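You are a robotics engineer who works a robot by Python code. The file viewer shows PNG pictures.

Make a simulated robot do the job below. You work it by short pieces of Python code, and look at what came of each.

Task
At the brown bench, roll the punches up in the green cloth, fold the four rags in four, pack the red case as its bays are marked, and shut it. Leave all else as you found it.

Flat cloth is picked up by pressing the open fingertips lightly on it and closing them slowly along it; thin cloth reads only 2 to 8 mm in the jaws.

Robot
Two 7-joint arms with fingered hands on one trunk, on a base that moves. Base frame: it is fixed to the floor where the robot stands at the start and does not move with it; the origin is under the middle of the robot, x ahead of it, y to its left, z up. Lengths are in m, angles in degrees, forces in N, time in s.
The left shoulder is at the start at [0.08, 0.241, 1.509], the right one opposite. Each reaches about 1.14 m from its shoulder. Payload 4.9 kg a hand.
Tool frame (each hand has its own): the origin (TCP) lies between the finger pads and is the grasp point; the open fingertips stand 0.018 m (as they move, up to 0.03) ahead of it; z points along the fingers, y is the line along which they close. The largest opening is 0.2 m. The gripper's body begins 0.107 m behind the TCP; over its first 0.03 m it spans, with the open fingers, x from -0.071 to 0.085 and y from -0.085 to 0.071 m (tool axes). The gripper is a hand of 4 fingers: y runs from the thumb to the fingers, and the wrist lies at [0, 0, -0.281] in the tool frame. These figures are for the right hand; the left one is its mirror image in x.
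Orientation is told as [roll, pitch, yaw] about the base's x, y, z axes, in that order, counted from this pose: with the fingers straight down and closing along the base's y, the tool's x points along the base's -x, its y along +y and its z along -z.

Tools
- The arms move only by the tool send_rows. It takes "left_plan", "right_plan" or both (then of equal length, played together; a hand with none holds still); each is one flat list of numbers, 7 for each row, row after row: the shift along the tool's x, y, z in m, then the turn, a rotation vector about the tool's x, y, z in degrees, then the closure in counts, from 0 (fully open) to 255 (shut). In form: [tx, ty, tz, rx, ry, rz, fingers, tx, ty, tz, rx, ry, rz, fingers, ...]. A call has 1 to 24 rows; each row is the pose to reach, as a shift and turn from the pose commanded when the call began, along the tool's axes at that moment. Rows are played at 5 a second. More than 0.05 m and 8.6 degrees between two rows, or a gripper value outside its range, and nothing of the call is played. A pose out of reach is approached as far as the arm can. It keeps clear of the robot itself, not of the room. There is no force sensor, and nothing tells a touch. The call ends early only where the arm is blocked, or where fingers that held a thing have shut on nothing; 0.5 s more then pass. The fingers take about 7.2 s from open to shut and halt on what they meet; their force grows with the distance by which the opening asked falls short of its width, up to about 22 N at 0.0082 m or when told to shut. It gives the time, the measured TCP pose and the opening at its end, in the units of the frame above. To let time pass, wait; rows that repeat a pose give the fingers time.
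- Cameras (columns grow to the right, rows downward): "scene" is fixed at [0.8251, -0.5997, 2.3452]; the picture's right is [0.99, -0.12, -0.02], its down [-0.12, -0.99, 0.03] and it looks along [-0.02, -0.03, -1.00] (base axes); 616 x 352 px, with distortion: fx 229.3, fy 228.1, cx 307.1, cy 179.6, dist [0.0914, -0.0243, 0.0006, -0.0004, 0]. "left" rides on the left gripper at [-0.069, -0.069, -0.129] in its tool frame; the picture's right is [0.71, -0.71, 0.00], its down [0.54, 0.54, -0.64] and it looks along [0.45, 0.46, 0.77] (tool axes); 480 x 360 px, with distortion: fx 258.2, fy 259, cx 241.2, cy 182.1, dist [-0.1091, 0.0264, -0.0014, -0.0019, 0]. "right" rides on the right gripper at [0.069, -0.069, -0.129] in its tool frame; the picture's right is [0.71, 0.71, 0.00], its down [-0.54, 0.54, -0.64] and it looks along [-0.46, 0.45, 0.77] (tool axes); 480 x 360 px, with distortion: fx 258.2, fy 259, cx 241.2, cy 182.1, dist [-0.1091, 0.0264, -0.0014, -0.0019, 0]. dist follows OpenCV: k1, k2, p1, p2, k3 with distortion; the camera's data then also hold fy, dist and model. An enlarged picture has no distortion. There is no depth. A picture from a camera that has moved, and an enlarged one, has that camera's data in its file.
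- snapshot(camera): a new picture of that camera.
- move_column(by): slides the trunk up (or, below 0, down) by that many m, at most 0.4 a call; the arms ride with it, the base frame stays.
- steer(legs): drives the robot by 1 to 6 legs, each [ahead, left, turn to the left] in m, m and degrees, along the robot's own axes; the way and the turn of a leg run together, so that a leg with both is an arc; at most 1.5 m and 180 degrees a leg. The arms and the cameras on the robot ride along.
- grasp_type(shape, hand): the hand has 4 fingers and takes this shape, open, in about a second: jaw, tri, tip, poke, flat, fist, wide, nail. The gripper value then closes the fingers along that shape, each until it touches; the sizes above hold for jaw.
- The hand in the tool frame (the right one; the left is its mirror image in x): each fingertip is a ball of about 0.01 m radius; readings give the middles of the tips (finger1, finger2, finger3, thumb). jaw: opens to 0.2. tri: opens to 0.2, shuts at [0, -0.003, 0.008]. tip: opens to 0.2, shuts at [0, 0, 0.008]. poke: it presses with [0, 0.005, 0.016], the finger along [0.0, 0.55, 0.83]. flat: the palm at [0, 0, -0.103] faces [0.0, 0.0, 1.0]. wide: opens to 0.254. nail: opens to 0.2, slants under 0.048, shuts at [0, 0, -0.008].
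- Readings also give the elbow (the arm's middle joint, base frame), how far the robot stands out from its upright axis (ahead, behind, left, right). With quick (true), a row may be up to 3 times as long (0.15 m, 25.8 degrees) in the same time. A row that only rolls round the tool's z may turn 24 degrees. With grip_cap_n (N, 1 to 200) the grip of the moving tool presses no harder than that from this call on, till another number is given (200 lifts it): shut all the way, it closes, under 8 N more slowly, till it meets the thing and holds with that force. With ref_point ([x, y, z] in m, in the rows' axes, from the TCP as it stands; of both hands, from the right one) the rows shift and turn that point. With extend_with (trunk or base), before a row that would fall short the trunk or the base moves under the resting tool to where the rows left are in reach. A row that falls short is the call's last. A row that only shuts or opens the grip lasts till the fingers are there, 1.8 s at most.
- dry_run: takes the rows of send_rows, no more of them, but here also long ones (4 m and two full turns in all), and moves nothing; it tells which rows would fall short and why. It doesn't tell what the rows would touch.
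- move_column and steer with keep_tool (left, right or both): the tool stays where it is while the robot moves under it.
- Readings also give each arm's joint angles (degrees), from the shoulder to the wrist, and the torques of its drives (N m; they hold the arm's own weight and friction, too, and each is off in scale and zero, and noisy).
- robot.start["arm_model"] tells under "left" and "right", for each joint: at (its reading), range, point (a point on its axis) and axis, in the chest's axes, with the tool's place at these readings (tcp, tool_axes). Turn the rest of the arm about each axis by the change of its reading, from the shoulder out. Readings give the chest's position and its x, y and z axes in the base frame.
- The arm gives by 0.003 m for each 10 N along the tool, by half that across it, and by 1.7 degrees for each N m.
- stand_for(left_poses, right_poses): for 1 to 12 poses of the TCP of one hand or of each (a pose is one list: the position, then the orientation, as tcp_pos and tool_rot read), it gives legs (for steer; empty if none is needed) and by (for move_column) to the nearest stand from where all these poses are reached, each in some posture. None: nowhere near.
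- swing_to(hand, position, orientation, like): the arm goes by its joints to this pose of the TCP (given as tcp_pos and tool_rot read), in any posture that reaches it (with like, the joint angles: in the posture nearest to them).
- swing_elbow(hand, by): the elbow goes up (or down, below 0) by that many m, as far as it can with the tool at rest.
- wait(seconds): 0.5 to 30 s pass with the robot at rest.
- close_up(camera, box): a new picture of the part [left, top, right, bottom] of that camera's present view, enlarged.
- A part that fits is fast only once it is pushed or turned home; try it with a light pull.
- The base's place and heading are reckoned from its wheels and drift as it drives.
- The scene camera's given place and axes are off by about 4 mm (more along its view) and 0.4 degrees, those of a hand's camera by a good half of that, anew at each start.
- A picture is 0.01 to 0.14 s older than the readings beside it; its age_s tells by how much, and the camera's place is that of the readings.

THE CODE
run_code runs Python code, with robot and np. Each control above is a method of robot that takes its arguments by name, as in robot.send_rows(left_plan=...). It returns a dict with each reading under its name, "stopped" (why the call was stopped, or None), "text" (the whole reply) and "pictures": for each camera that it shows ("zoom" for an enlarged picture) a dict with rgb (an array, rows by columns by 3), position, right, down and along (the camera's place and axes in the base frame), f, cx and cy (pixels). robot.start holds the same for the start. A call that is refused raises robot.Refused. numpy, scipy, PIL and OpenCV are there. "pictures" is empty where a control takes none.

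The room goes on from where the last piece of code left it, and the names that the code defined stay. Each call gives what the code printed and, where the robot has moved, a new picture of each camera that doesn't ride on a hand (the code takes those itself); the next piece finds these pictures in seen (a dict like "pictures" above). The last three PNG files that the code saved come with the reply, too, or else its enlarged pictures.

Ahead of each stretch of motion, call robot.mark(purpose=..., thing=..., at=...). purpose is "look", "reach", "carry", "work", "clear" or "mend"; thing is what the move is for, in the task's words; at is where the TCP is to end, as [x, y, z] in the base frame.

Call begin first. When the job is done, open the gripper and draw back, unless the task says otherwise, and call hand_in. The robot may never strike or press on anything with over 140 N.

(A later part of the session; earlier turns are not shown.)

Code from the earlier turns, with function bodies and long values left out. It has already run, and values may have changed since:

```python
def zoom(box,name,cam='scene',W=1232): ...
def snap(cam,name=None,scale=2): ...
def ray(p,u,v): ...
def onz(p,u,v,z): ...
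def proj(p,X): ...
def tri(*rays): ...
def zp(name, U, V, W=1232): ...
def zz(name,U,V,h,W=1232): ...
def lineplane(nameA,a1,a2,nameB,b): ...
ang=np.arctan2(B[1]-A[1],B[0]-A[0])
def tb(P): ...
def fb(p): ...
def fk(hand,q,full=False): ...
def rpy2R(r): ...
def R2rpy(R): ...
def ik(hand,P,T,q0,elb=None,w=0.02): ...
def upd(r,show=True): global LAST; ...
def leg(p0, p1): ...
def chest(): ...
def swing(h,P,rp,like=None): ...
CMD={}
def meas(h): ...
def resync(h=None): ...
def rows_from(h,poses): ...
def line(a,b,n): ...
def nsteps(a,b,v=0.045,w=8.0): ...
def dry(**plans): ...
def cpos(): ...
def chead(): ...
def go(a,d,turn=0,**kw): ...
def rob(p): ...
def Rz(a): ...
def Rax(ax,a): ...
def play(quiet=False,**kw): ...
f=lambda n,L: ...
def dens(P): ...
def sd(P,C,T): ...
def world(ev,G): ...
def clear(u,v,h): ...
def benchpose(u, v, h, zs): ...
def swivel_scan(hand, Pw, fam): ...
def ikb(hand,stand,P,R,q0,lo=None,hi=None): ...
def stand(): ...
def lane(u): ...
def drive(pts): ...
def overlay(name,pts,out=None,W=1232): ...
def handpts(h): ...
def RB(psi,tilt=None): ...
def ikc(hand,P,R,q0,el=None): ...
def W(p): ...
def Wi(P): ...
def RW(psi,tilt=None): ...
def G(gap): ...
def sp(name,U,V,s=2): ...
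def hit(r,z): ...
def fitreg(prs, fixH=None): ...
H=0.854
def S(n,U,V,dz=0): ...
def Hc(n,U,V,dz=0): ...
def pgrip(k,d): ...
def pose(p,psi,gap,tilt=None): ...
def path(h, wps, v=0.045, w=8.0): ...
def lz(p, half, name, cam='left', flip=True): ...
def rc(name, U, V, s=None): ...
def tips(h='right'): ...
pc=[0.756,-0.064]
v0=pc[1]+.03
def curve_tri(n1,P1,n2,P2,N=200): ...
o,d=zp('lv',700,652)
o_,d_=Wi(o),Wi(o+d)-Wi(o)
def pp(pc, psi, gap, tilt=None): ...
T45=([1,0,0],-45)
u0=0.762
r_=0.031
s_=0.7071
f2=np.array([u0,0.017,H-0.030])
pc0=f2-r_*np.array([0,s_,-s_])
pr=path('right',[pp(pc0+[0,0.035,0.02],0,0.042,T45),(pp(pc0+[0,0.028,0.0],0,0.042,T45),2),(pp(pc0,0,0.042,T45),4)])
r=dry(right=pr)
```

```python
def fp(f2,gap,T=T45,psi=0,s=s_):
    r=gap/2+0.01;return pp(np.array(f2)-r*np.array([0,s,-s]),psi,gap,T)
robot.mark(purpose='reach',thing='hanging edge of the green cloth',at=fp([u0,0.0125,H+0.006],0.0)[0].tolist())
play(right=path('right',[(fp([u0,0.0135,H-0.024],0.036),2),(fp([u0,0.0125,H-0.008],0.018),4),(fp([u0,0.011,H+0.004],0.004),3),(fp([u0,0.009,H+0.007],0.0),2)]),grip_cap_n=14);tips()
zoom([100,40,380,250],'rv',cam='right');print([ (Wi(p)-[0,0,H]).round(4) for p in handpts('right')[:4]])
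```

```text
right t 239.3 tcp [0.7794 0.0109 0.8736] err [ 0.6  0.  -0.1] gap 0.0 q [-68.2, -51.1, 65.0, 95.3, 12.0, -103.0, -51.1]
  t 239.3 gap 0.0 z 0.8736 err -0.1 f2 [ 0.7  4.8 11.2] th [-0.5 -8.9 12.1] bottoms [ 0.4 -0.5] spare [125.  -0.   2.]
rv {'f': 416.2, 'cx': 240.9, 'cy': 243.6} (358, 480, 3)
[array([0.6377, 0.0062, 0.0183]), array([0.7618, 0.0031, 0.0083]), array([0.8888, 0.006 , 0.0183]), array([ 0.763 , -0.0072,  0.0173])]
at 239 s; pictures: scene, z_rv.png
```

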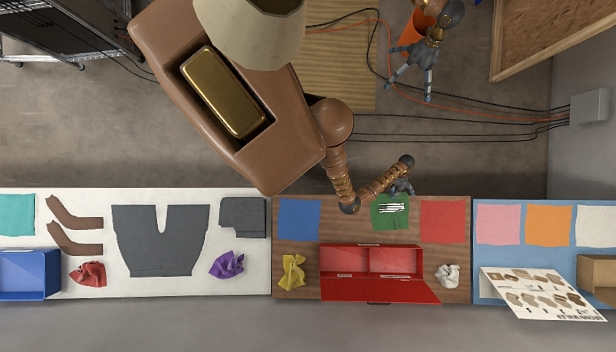

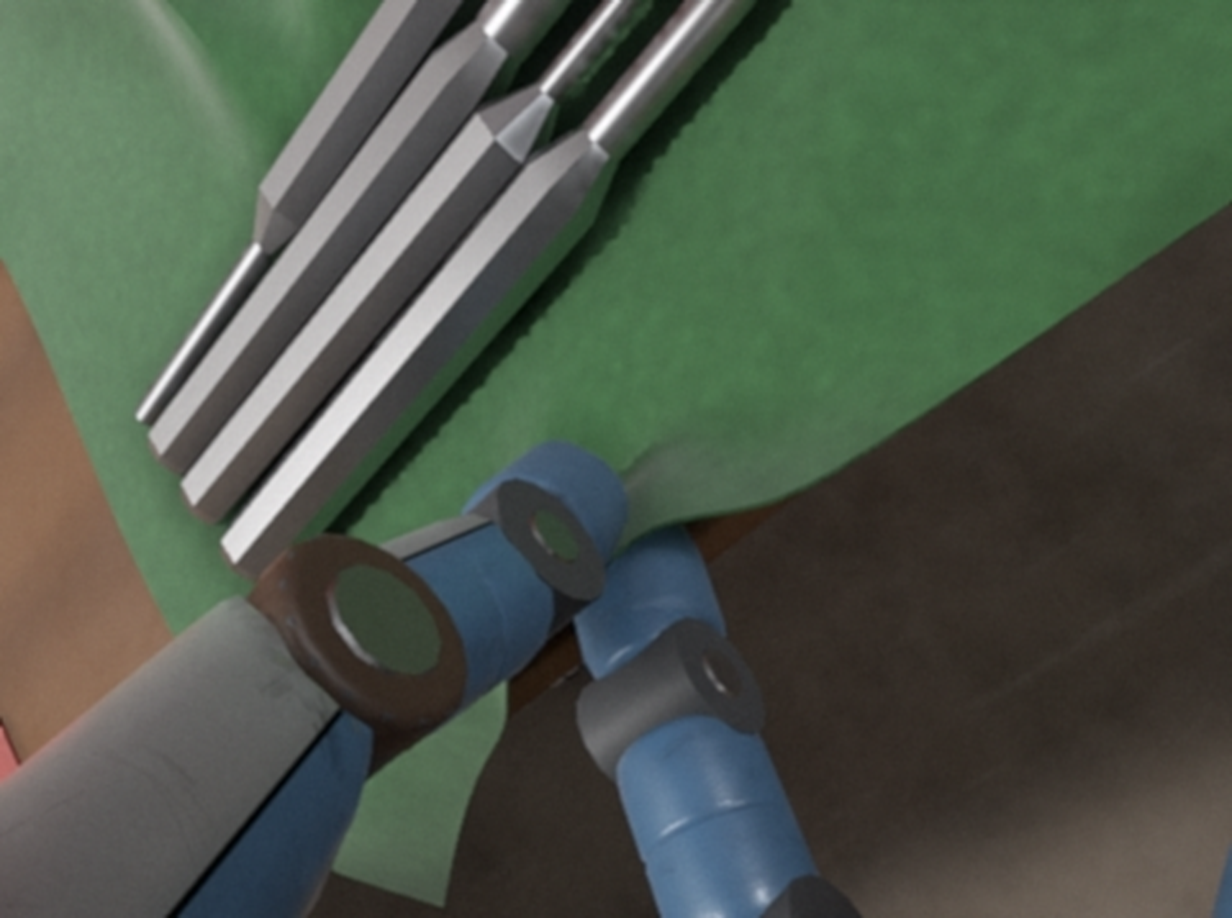

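```python
def TX(a):return ([1,0,0],a)
robot.mark(purpose='work',thing='fold the green cloth over the punches',at=W([u0,-0.125,H+0.03]).tolist())
play(right=path('right',[(pp([u0,0.005,H+0.032],0,0,TX(-38)),2),(pp([u0,-0.018,H+0.058],0,0,TX(-22)),3),(pp([u0,-0.052,H+0.070],1,0,TX(-3)),3)]));tips()
zoom([100,40,380,250],'rv',cam='right');lz([0.76,-0.07,0.89],0.17,'lv');
```

```text
right t 241.4 tcp [ 0.78   -0.0487  0.9313] err [ 1.1 -0.4 -0.7] gap 0.0 q [-52.0, -52.1, 87.6, 94.8, 49.1, -91.0, -84.6]
  t 241.4 gap 0.0 z 0.9313 err -0.7 f2 [1.5 4.3 9.9] th [ 0.  -9.6 11.9] bottoms [59.4 57.4] spare [115.   0.   6.]
rv {'f': 416.2, 'cx': 240.9, 'cy': 243.6} (358, 480, 3)
at 242 s; pictures: scene, z_rv.png, z_lv.png
```

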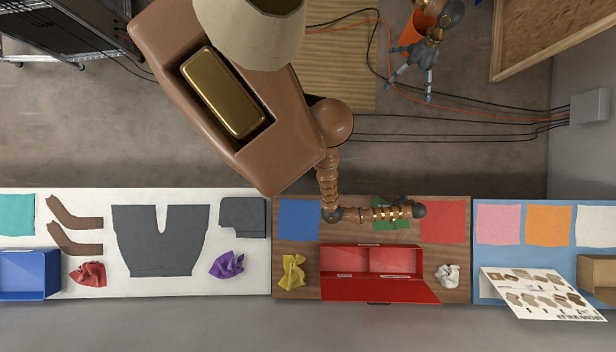

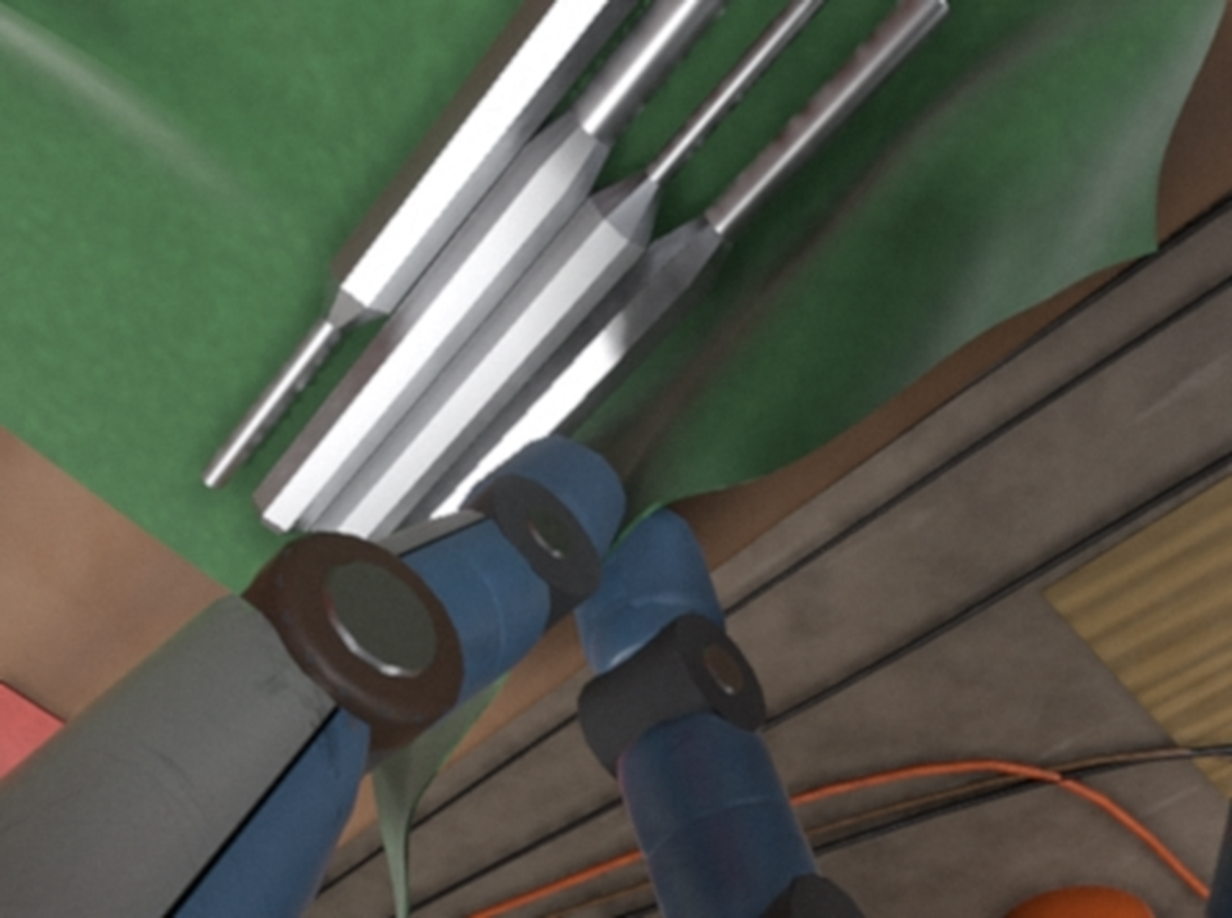

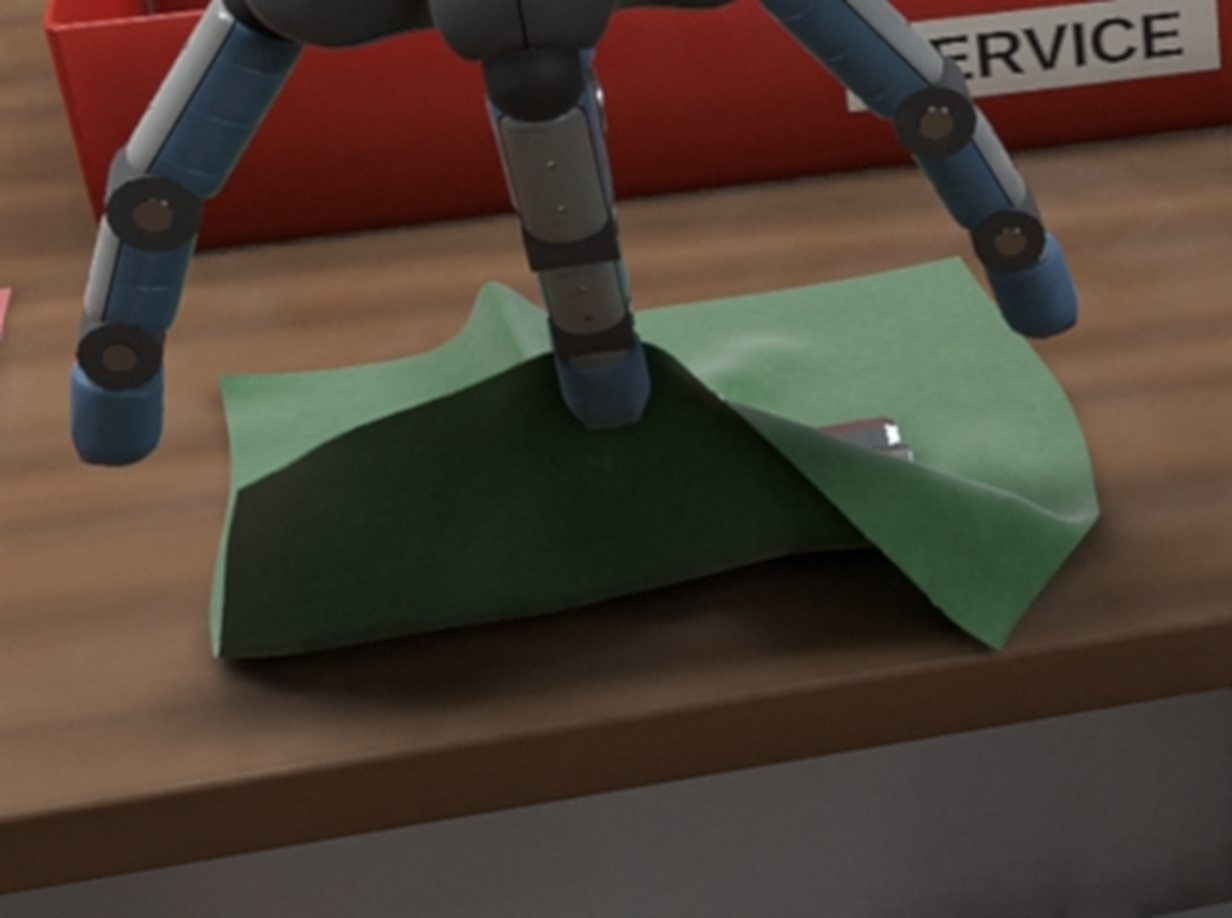

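```python
play(right=path('right',[(pp([u0+.004,-0.075,H+0.074],22,0,TX(12)),4),(pp([u0+.006,-0.092,H+0.066],38,0,TX(22)),3)]));tips()
zoom([100,40,380,250],'rv',cam='right');lz([0.76,-0.07,0.89],0.17,'lv');
```

```text
right t 244.0 tcp [ 0.7856 -0.0922  0.928 ] err [ 0.6 -0.5  0.6] gap 0.0 q [-57.1, -56.7, 95.0, 69.4, 78.3, -88.2, -143.5]
  t 244.0 gap 0.0 z 0.9280 err 0.6 f2 [2.6 4.  9.8] th [ 0.  -9.6 11.9] bottoms [56.2 54.1] spare [115.   0.   6.]
rv {'f': 416.2, 'cx': 240.9, 'cy': 243.6} (358, 480, 3)
at 244 s; pictures: scene, z_rv.png, z_lv.png
```

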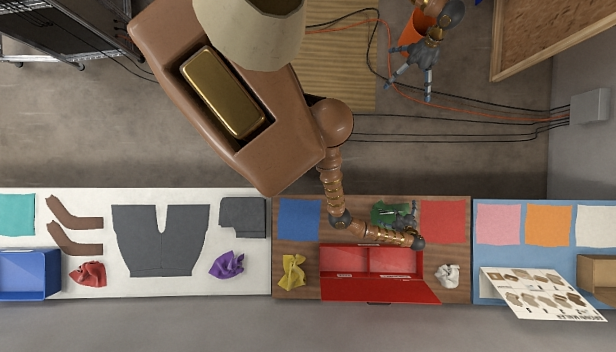

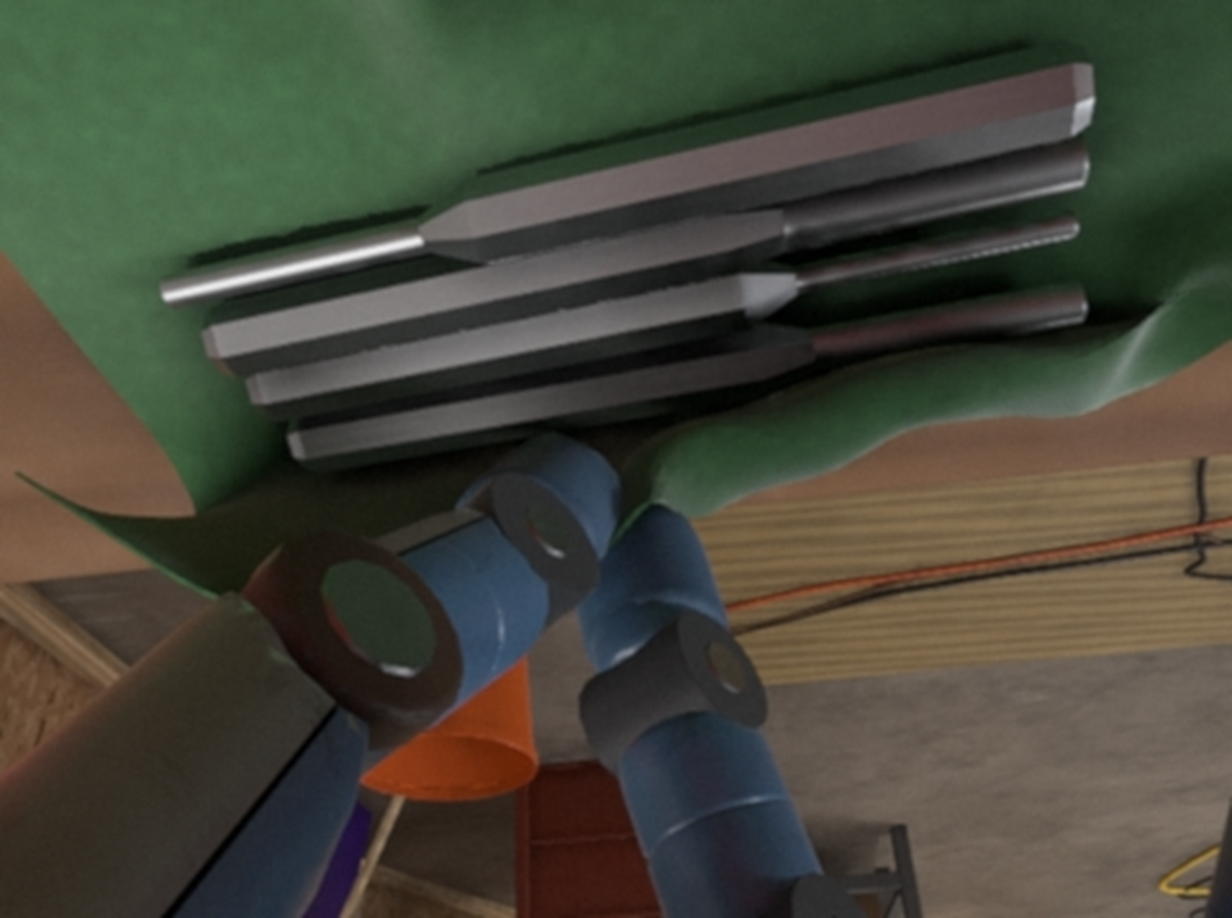

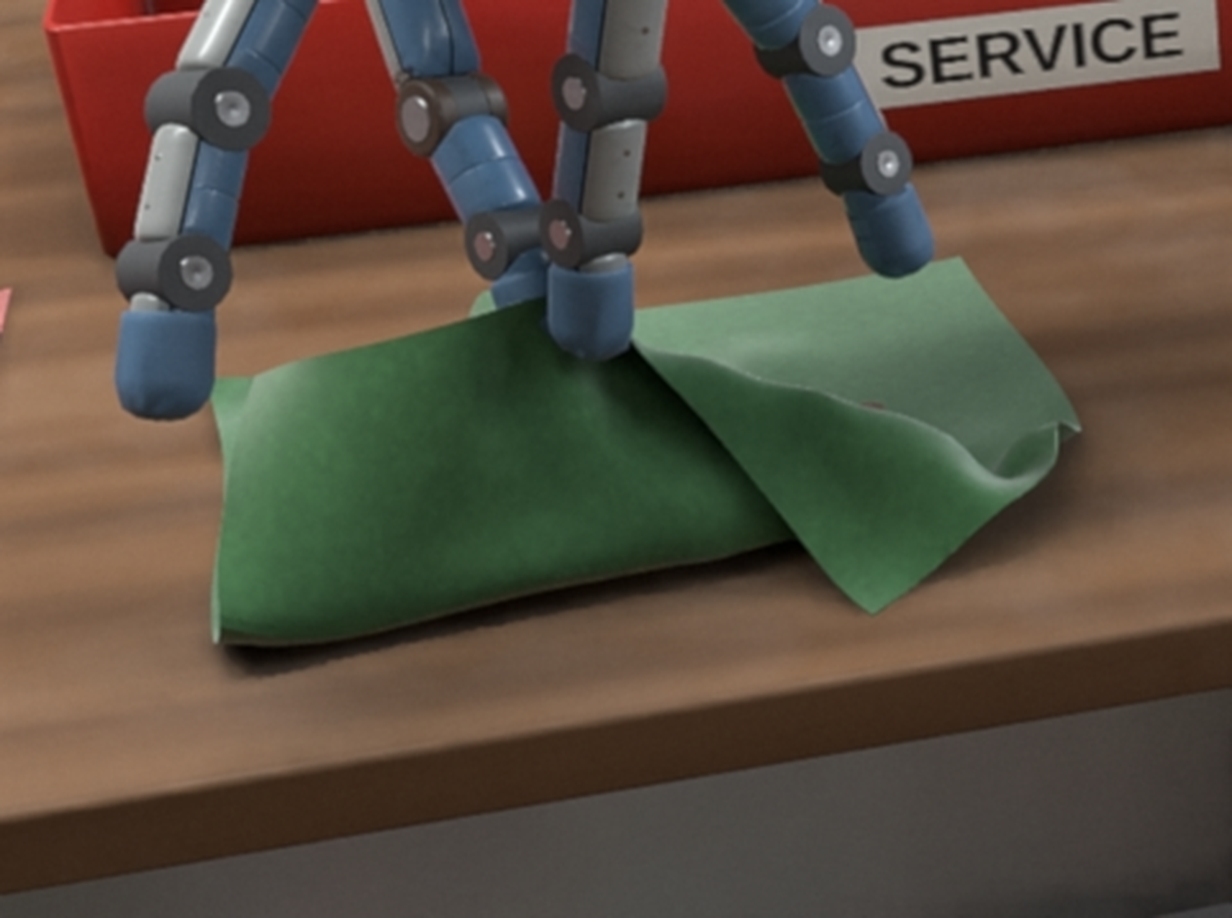

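```python
print('p3',[Wi(hit(rc('rv',*q),H+.007)).round(4) for q in[(165,292),(1088,98)]],'p2',[Wi(hit(rc('rv',*q),H+.007)).round(4) for q in[(292,445),(1085,305)]])
p3m=Wi(hit(rc('rv',620,198),H+.007));print(p3m)
vf=p3m[1]-0.012
play(right=path('right',[(pp([u0+.004,vf+.012,H+0.048],15,0,TX(26)),4),(pp([u0+.003,vf,H+0.028],4,0,TX(28)),3)]));tips()
lz([0.76,-0.10,0.88],0.17,'lv');zoom([100,40,380,250],'rv',cam='right');
```

```text
p3 [array([ 0.8463, -0.1016,  0.861 ]), array([ 0.686 , -0.1168,  0.861 ])] p2 [array([ 0.8407, -0.0551,  0.861 ]), array([ 0.6743, -0.07  ,  0.861 ])]
[ 0.7615 -0.1093  0.861 ]
right t 246.4 tcp [ 0.7825 -0.122   0.8894] err [ 0.5 -0.2  0.3] gap 0.0 q [-63.9, -56.2, 99.5, 50.3, 82.9, -88.3, -123.3]
  t 246.4 gap 0.0 z 0.8894 err 0.3 f2 [1.8 4.4 9.5] th [ 0.  -9.6 11.9] bottoms [17.9 15.5] spare [115.   0.   6.]
rv {'f': 416.2, 'cx': 240.9, 'cy': 243.6} (358, 480, 3)
at 246 s; pictures: scene, z_lv.png, z_rv.png
```

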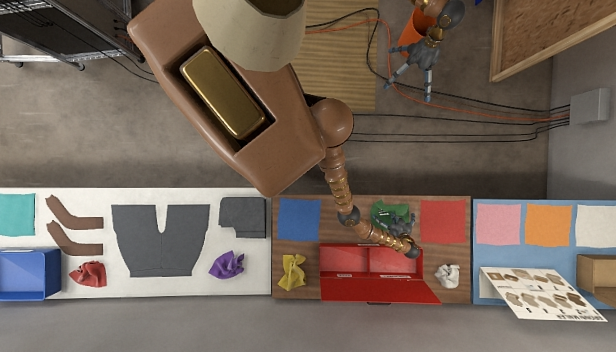

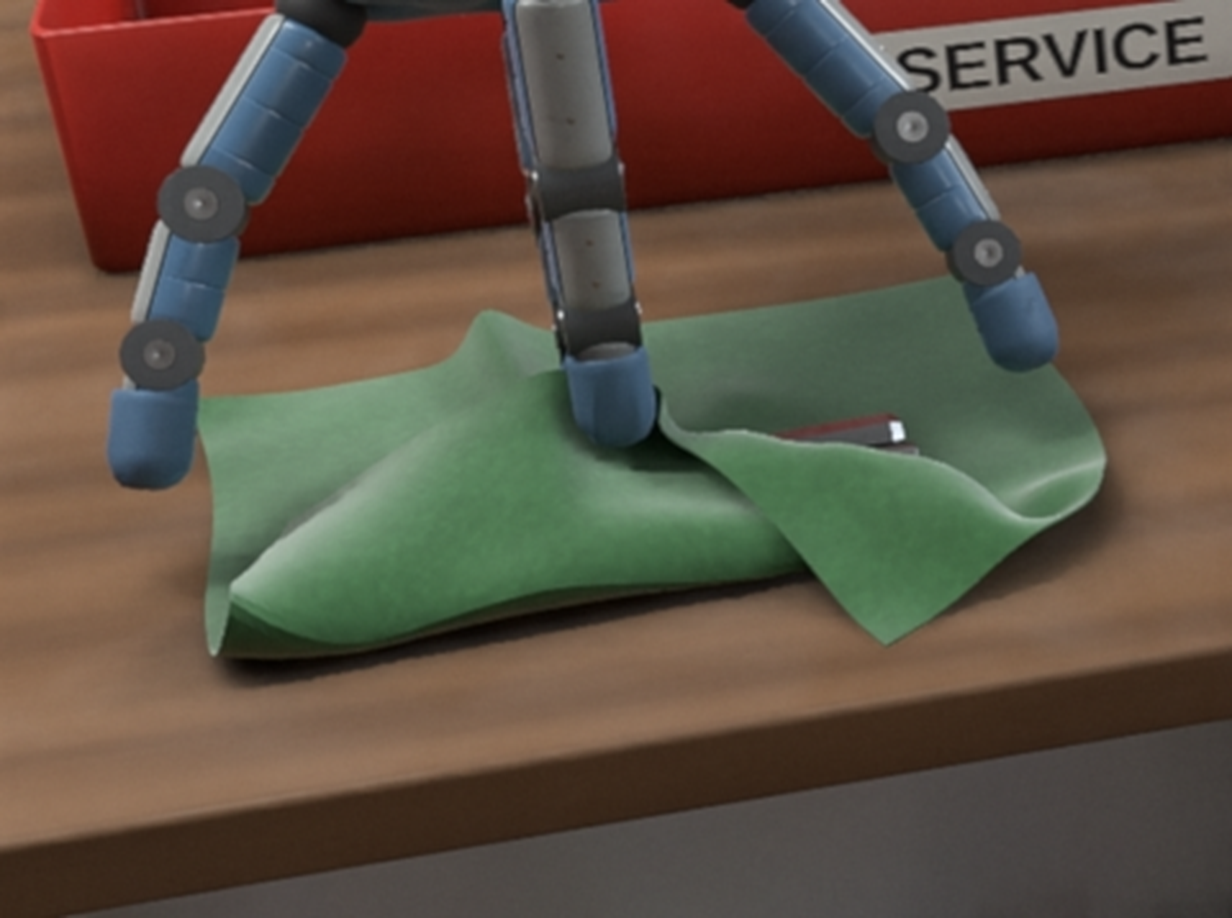

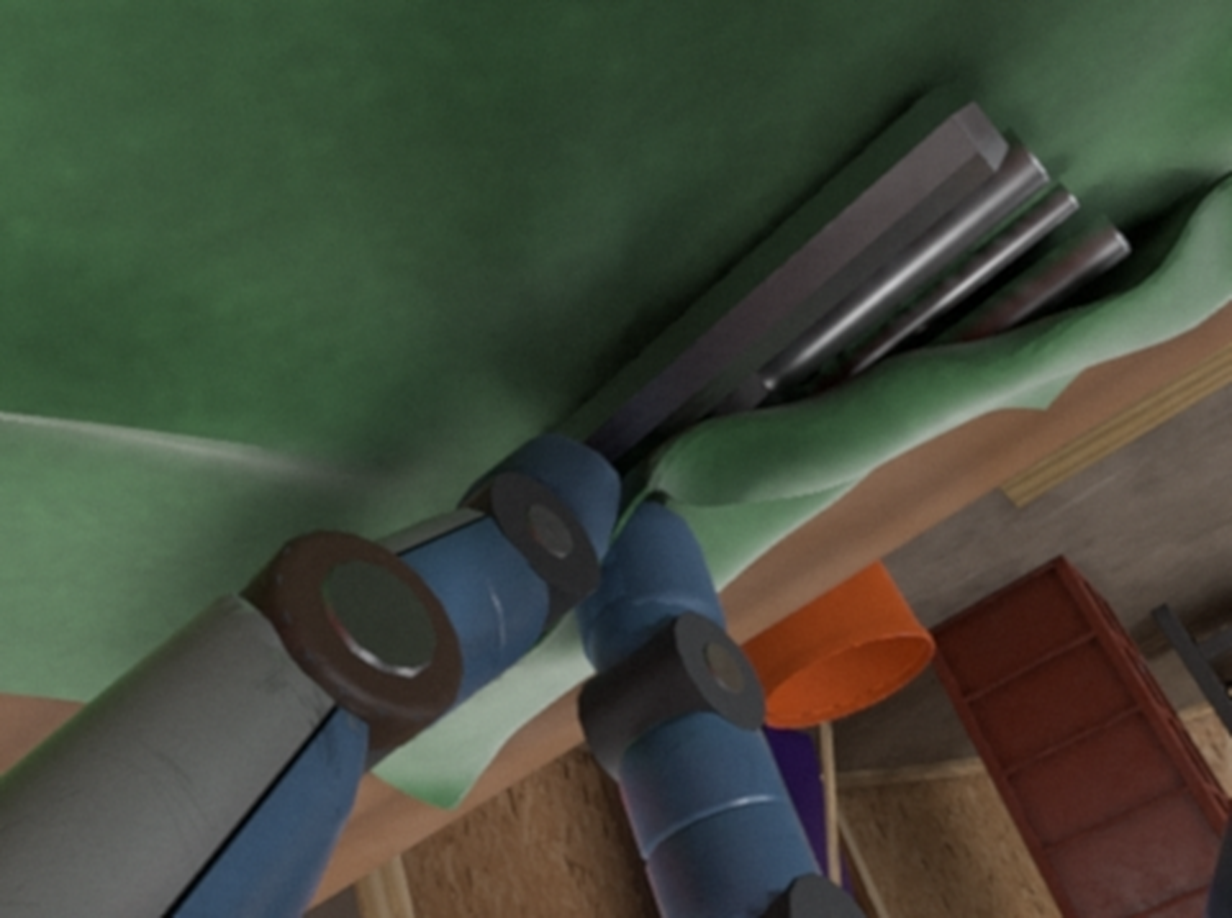

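```python
import inspect
lz([0.76,-0.12,H],0.17,'L1','left')
lz([0.76,-0.12,H],0.2,'S1','scene')
snap('right','r1')
```

```text
at 246 s; pictures: z_L1.png, z_S1.png, s_r1.png
```

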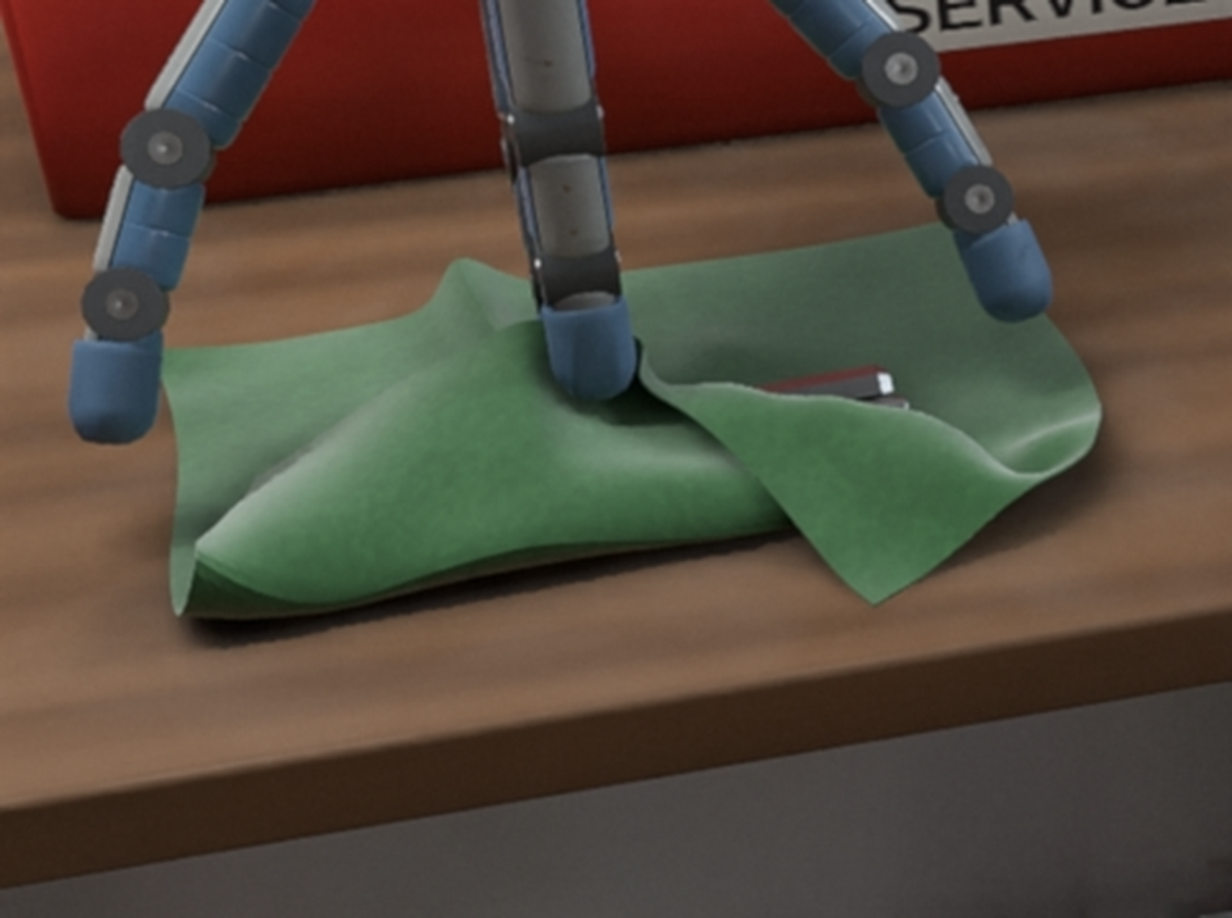

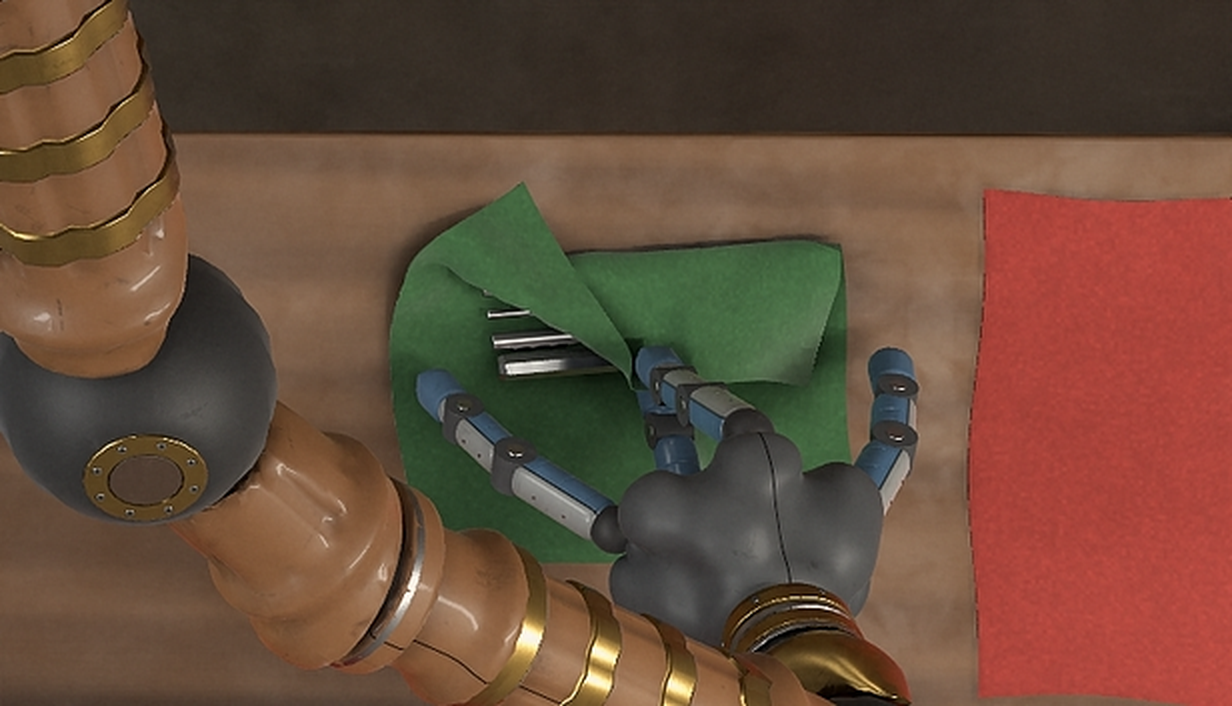

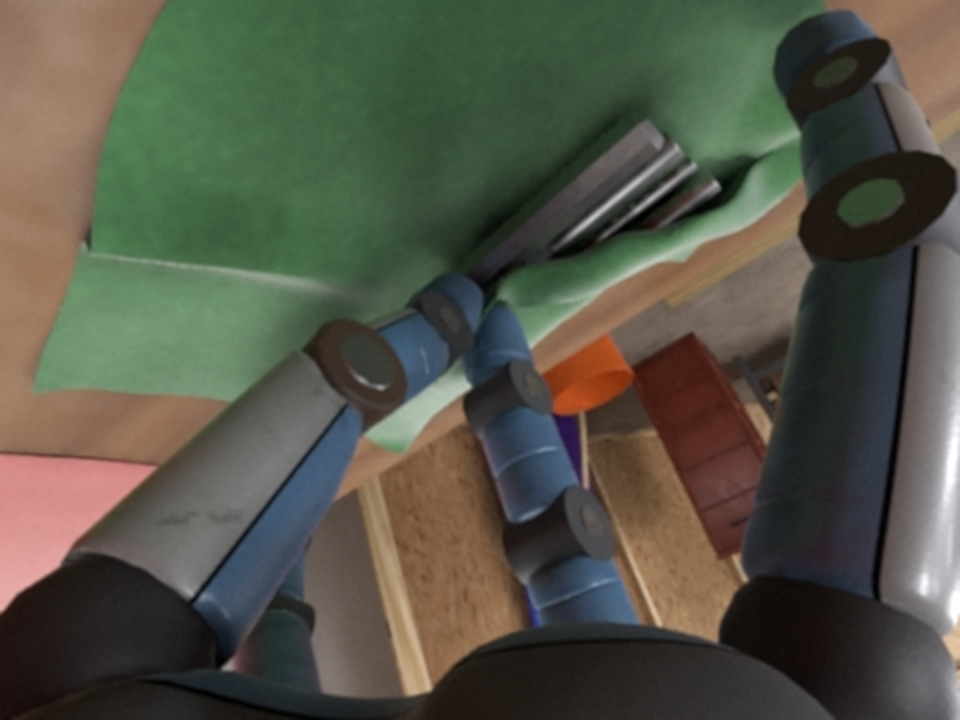

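```python
def T2(sn,sp_,ln,lp):
    # scene ray is in the true (start) base frame; left ray in the reckoned one
    o,d=zp(sn,*sp_);a=W(tb(o));b=W(tb(o+d));X,e=tri((a,b-a),zp(ln,*lp));X=Wi(X);print((X-[0,0,H]).round(4),round(e[0],4));return X
def C2(sn,SP,ln,LP,N=200):
    LP=np.array(LP,float);s=np.r_[0,np.cumsum(np.linalg.norm(np.diff(LP,axis=0),axis=1))];t=np.linspace(0,s[-1],N);Q=np.c_[np.interp(t,s,LP[:,0]),np.interp(t,s,LP[:,1])]
    R2=[zp(ln,*q) for q in Q];out=[]
    for p in SP:
        o,d=zp(sn,*p);a=W(tb(o));b=W(tb(o+d));res=[tri((a,b-a),r) for r in R2];k=int(np.argmin([e[0] for _,e in res]));out.append(Wi(res[k][0]));print(p,(out[-1]-[0,0,H]).round(4),round(res[k][1][0],4),Q[k].round())
    return out
T2('S1',(523,183),'L1',(875,603));print(S('S1',523,183),Wi(zz('L1',875,603,H)))
print('near edge');C2('S1',[(540,212),(567,255),(600,315),(628,360)],'L1',[(875,603),(790,525),(700,420),(645,385),(640,345)])
print('side edge');C2('S1',[(490,210),(450,232),(415,258),(395,310)],'L1',[(875,603),(950,540),(1040,482),(1085,462),(1100,420),(1085,370)])
print('ridge');C2('S1',[(450,270),(490,293),(530,315),(580,342)],'L1',[(645,380),(720,383),(800,395),(900,408),(960,432),(1020,475)])
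print('+u');T2('S1',(840,245),'L1',(180,612));T2('S1',(828,245),'L1',(197,548));print(S('S1',805,385))
```

```text
[ 0.701  -0.0272 -0.0022] 0.0007
[ 0.7011 -0.0271  0.854 ] [ 0.7005 -0.0232  0.854 ]
near edge
(540, 212) [ 0.7096 -0.0423  0.0021] 0.0001 [831. 563.]
(567, 255) [ 0.722  -0.0642  0.0094] 0.0001 [771. 503.]
(600, 315) [ 0.7365 -0.0945  0.0194] 0.0001 [702. 422.]
(628, 360) [ 0.7499 -0.1174  0.0239] 0.0 [644. 374.]
side edge
(490, 210) [ 0.6837 -0.0416  0.0004] 0.0 [933. 554.]
(450, 232) [ 0.6609 -0.0526  0.0065] 0.0 [1013.  499.]
(415, 258) [ 0.6365 -0.0633  0.0288] 0.0 [1092.  394.]
(395, 310) [ 0.6322 -0.0944  0.006 ] 0.0001 [1097.  409.]
ridge
(450, 270) [ 0.6611 -0.0729  0.0063] 0.0001 [1002.  462.]
(490, 293) [ 0.6792 -0.0834  0.0172] 0.0 [925. 418.]
(530, 315) [ 0.6997 -0.0946  0.0199] 0.0001 [842. 400.]
(580, 342) [ 0.7255 -0.1085  0.021 ] 0.0001 [740. 386.]
+u
[ 0.8668 -0.0588  0.0066] 0.0001
[ 0.8564 -0.0567  0.0242] 0.0029
[ 0.8521 -0.1348  0.854 ]
at 246 s; pictures: none, as the robot has not moved
```

```python
robot.mark(purpose='clear',thing='green cloth',at=W([0.765,-0.125,H+0.07]).tolist())
p1=path('right',[(pp([0.765,-0.123,H+0.029],4,0.022,TX(28)),4),pp([0.762,-0.130,H+0.065],0,0.035,TX(20))])
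c=np.array([0.696,-0.043])
a=CMD['right'];CMD['right']=p1[-1]
p2=path('right',[pose([0.72,-0.075,H+0.075],-50,0.048),pose([c[0],c[1],H+0.045],-84,0.048)])
CMD['right']=a
dry(right=(p1+p2)[:24]);print(len(p1),len(p2))
play(right=p1,quiet=True)
robot.mark(purpose='reach',thing='corner of the green cloth',at=W([c[0],c[1],0.871]).tolist())
play(right=p2);tips()
lz([0.74,-0.11,H],0.16,'L1','left')
lz([0.76,-0.12,H],0.2,'S1','scene')
snap('right','r1')
```

```text
every row is in reach
right fingertips at the last pose, as now bent (base frame): [[1.266, -0.724, 0.893], [1.269, -0.838, 0.889], [1.263, -0.956, 0.893], [1.255, -0.84, 0.887]]
6 12
right t 251.7 tcp [ 0.7136 -0.0397  0.8991] err [0.7 0.  0.1] gap 0.0495 q [-39.7, -39.0, 89.5, 99.9, 39.3, -96.9, -10.5]
  t 251.7 gap 0.0495 z 0.8991 err 0.1 f2 [ 0.8 34.3  8.5] th [  0.  -33.    8.3] bottoms [28.6 28.8] spare [146.   1. -13.]
at 252 s; pictures: scene, z_L1.png, z_S1.png, s_r1.png
```

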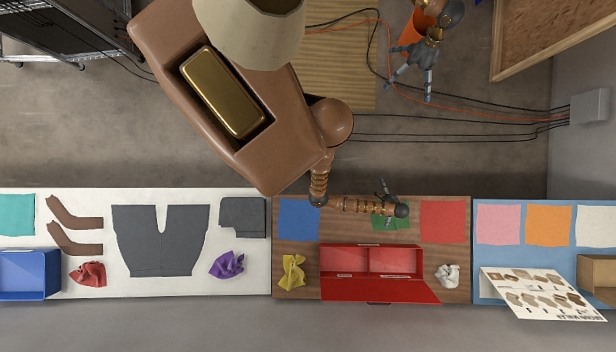

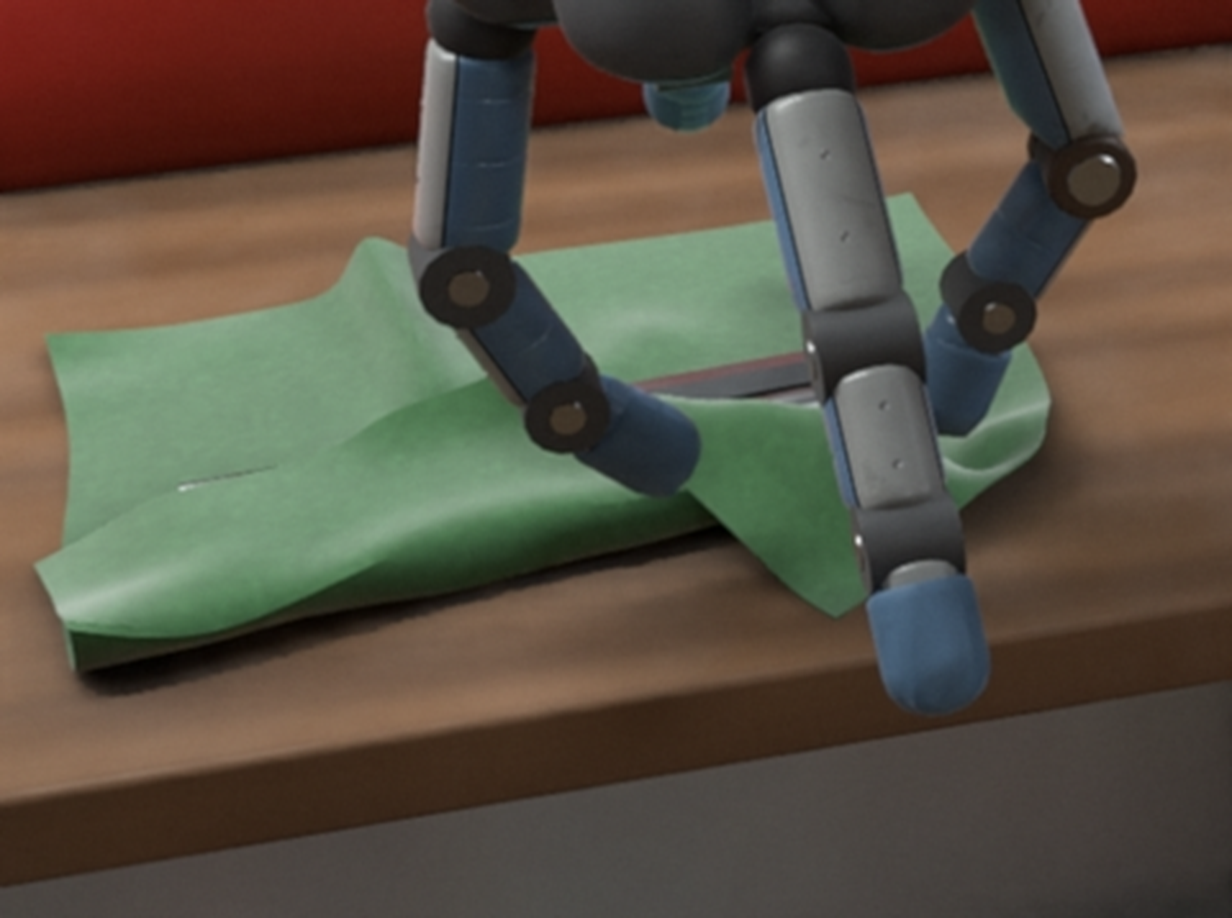

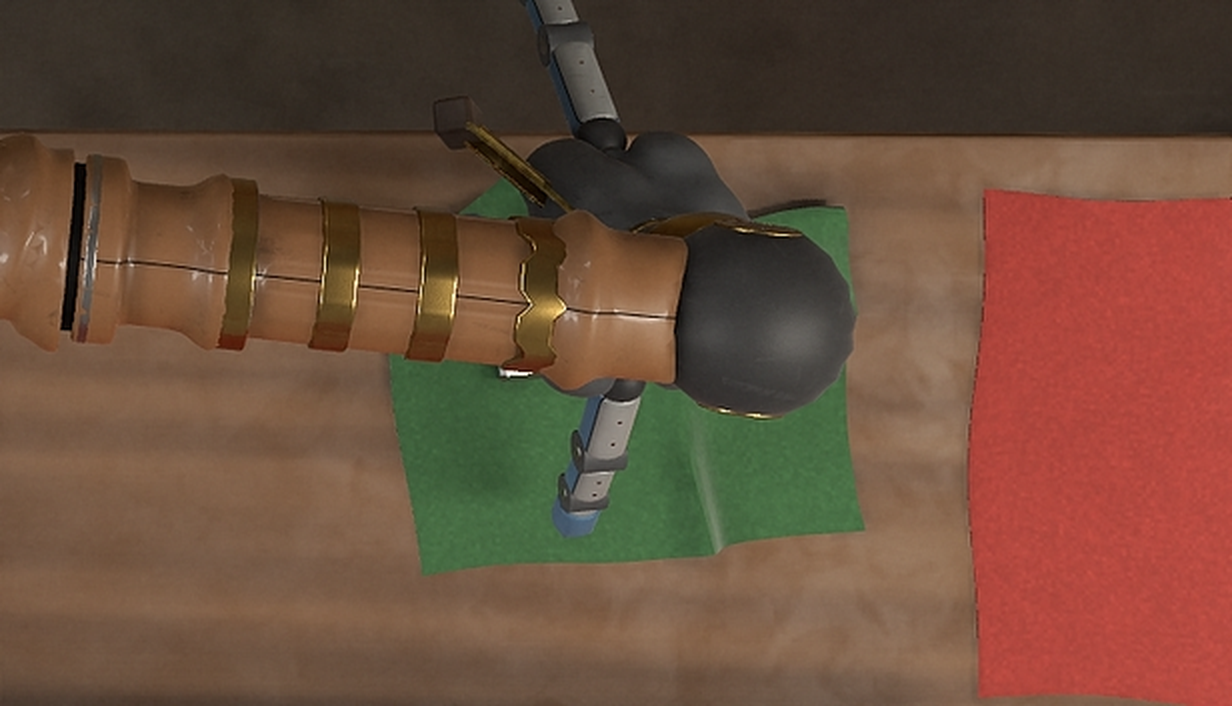

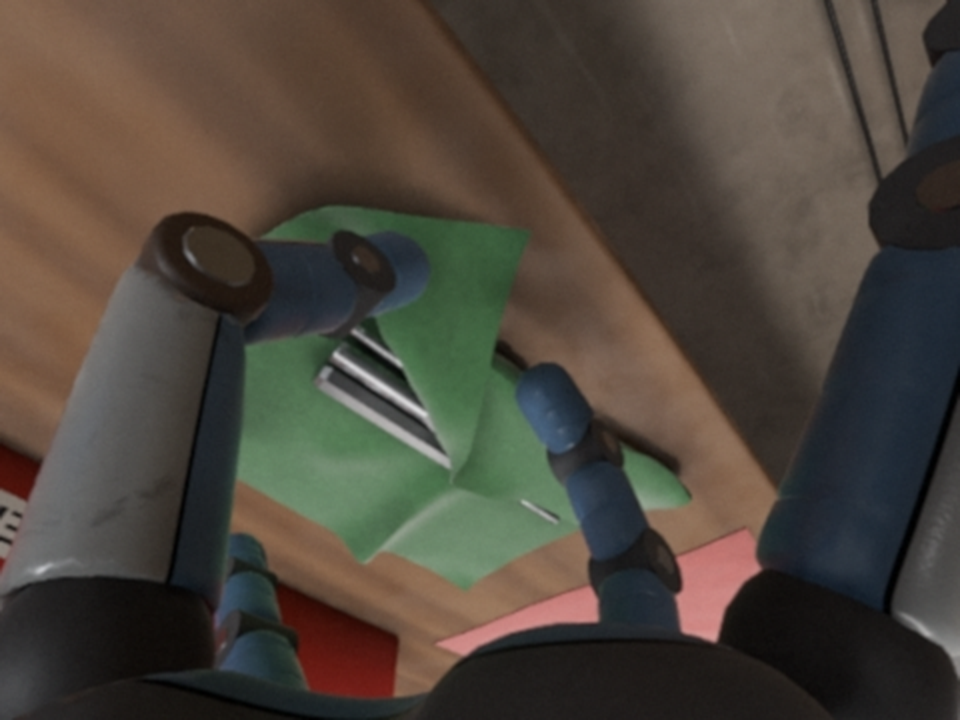

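```python
for n,(U,V) in dict(corner=(531,230),p3end=(322,380),far1=(468,589),sidefold=(325,207)).items():
    print(n,Wi(hit(rc('r1',U,V,2),H+(0.01 if n=='p3end' else 0))).round(4))
zoom([120,80,380,275],'r2','right')
```

```text
corner [ 0.695  -0.0183  0.854 ]
p3end [ 0.6898 -0.1256  0.864 ]
far1 [ 0.8891 -0.2129  0.854 ]
sidefold [ 0.6415 -0.0694  0.854 ]
r2 {'f': 453.1, 'cx': 221.9, 'cy': 187.2} (358, 480, 3)
at 252 s; pictures: z_r2.png
```

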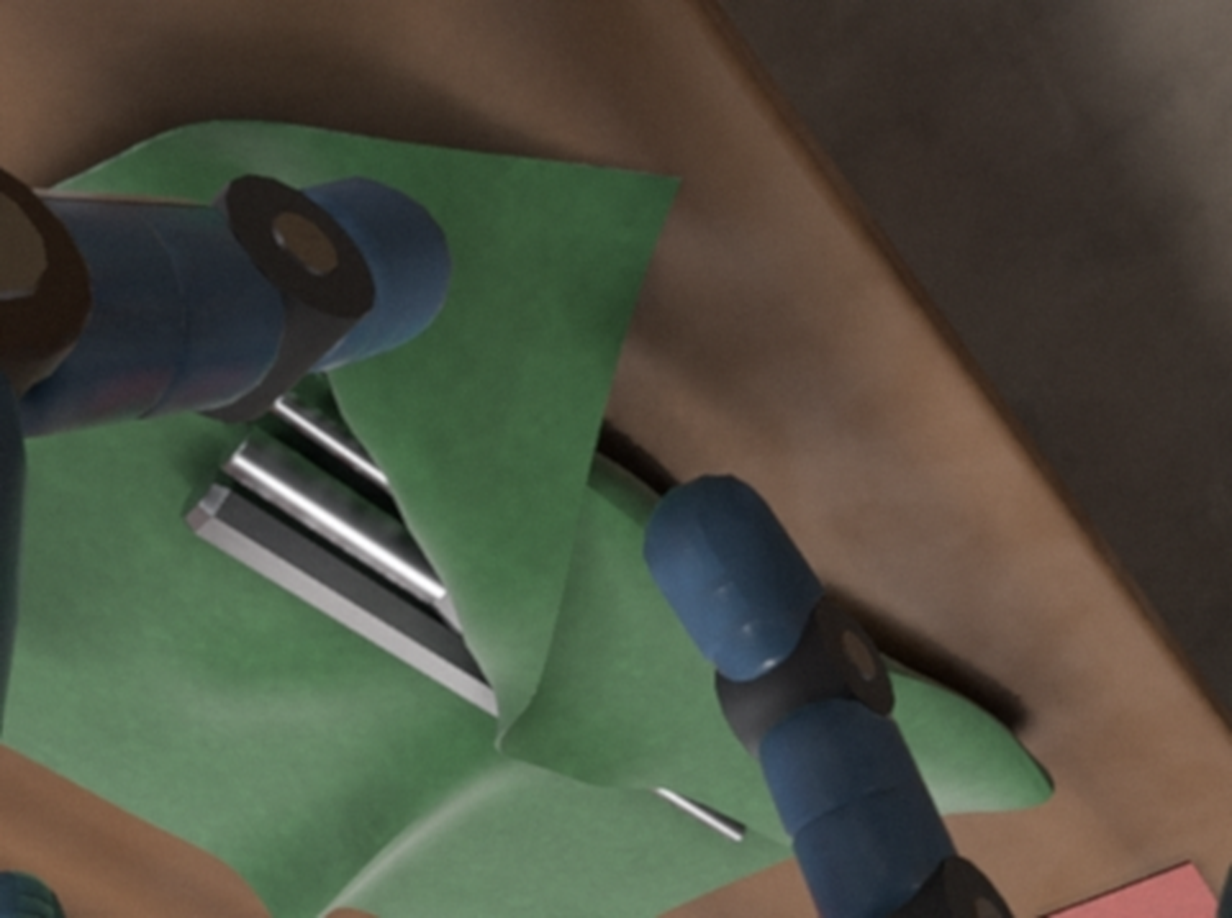

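```python
print(Wi(zz('L1',838,615,H)))
def RH(n,pts,dz=0.0,s=None):
    out=[]
    for p in pts:
        d=p[2] if len(p)>2 else dz
        out.append(Wi(hit(rc(n,p[0],p[1],s),H+d)));print(p,out[-1][:2].round(4))
    return out
RH('r2',[(681,178,0.001),(650,280,0.004),(620,370,0.008),(595,450,0.012),(560,610,0.018),(500,748,0.02),(560,162,0.002),(430,145,0.004),(300,125,0.005),(200,124,0.006),(60,185,0.006),(660,495,0.008),(890,660,0.01),(1052,790,0.01)]);
print(Wi(zz('L1',720,525,H+0.008)),Wi(zz('L1',80,670,H+0.002)),Wi(zz('L1',35,567,H+0.02)))
```

```text
[ 0.6944 -0.0166  0.854 ]
(681, 178, 0.001) [ 0.6949 -0.0181]
(650, 280, 0.004) [ 0.7051 -0.0321]
(620, 370, 0.008) [ 0.714  -0.0454]
(595, 450, 0.012) [ 0.7226 -0.0577]
(560, 610, 0.018) [ 0.7454 -0.0846]
(500, 748, 0.02) [ 0.7685 -0.1203]
(560, 162, 0.002) [ 0.6803 -0.031 ]
(430, 145, 0.004) [ 0.6649 -0.044 ]
(300, 125, 0.005) [ 0.65   -0.0566]
(200, 124, 0.006) [ 0.6402 -0.0676]
(60, 185, 0.006) [ 0.6329 -0.0922]
(660, 495, 0.008) [ 0.7413 -0.0569]
(890, 660, 0.01) [ 0.8076 -0.0457]
(1052, 790, 0.01) [ 0.8729 -0.0389]
[ 0.7181 -0.0525  0.862 ] [ 0.8647 -0.0409  0.856 ] [ 0.872  -0.0599  0.874 ]
at 252 s; pictures: none, as the robot has not moved
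```

```python
c=np.array([0.690,-0.040])
robot.mark(purpose='reach',thing='corner of the green cloth',at=W([c[0],c[1],0.870]).tolist())
play(right=path('right',[pose([*c,0.878],-84,0.048),(pose([*c,0.8705],-84,0.046),2),(pose([*c,0.870],-84,0.022),5)]),grip_cap_n=14);tips()
zoom([120,80,380,275],'r2','right')
lz([0.70,-0.05,H],0.08,'L1','left')
```

```text
right t 254.9 tcp [ 0.7071 -0.0365  0.8707] err [0.3 0.3 0.7] gap 0.0216 q [-38.2, -37.8, 87.1, 97.9, 37.8, -94.1, -11.7]
  t 254.9 gap 0.0216 z 0.8707 err 0.7 f2 [ 0.1 20.1  8.3] th [  0.4 -21.    7.5] bottoms [0.4 1.2] spare [147.  -1. -14.]
r2 {'f': 453.1, 'cx': 221.9, 'cy': 187.2} (358, 480, 3)
at 255 s; pictures: scene, z_r2.png, z_L1.png
```

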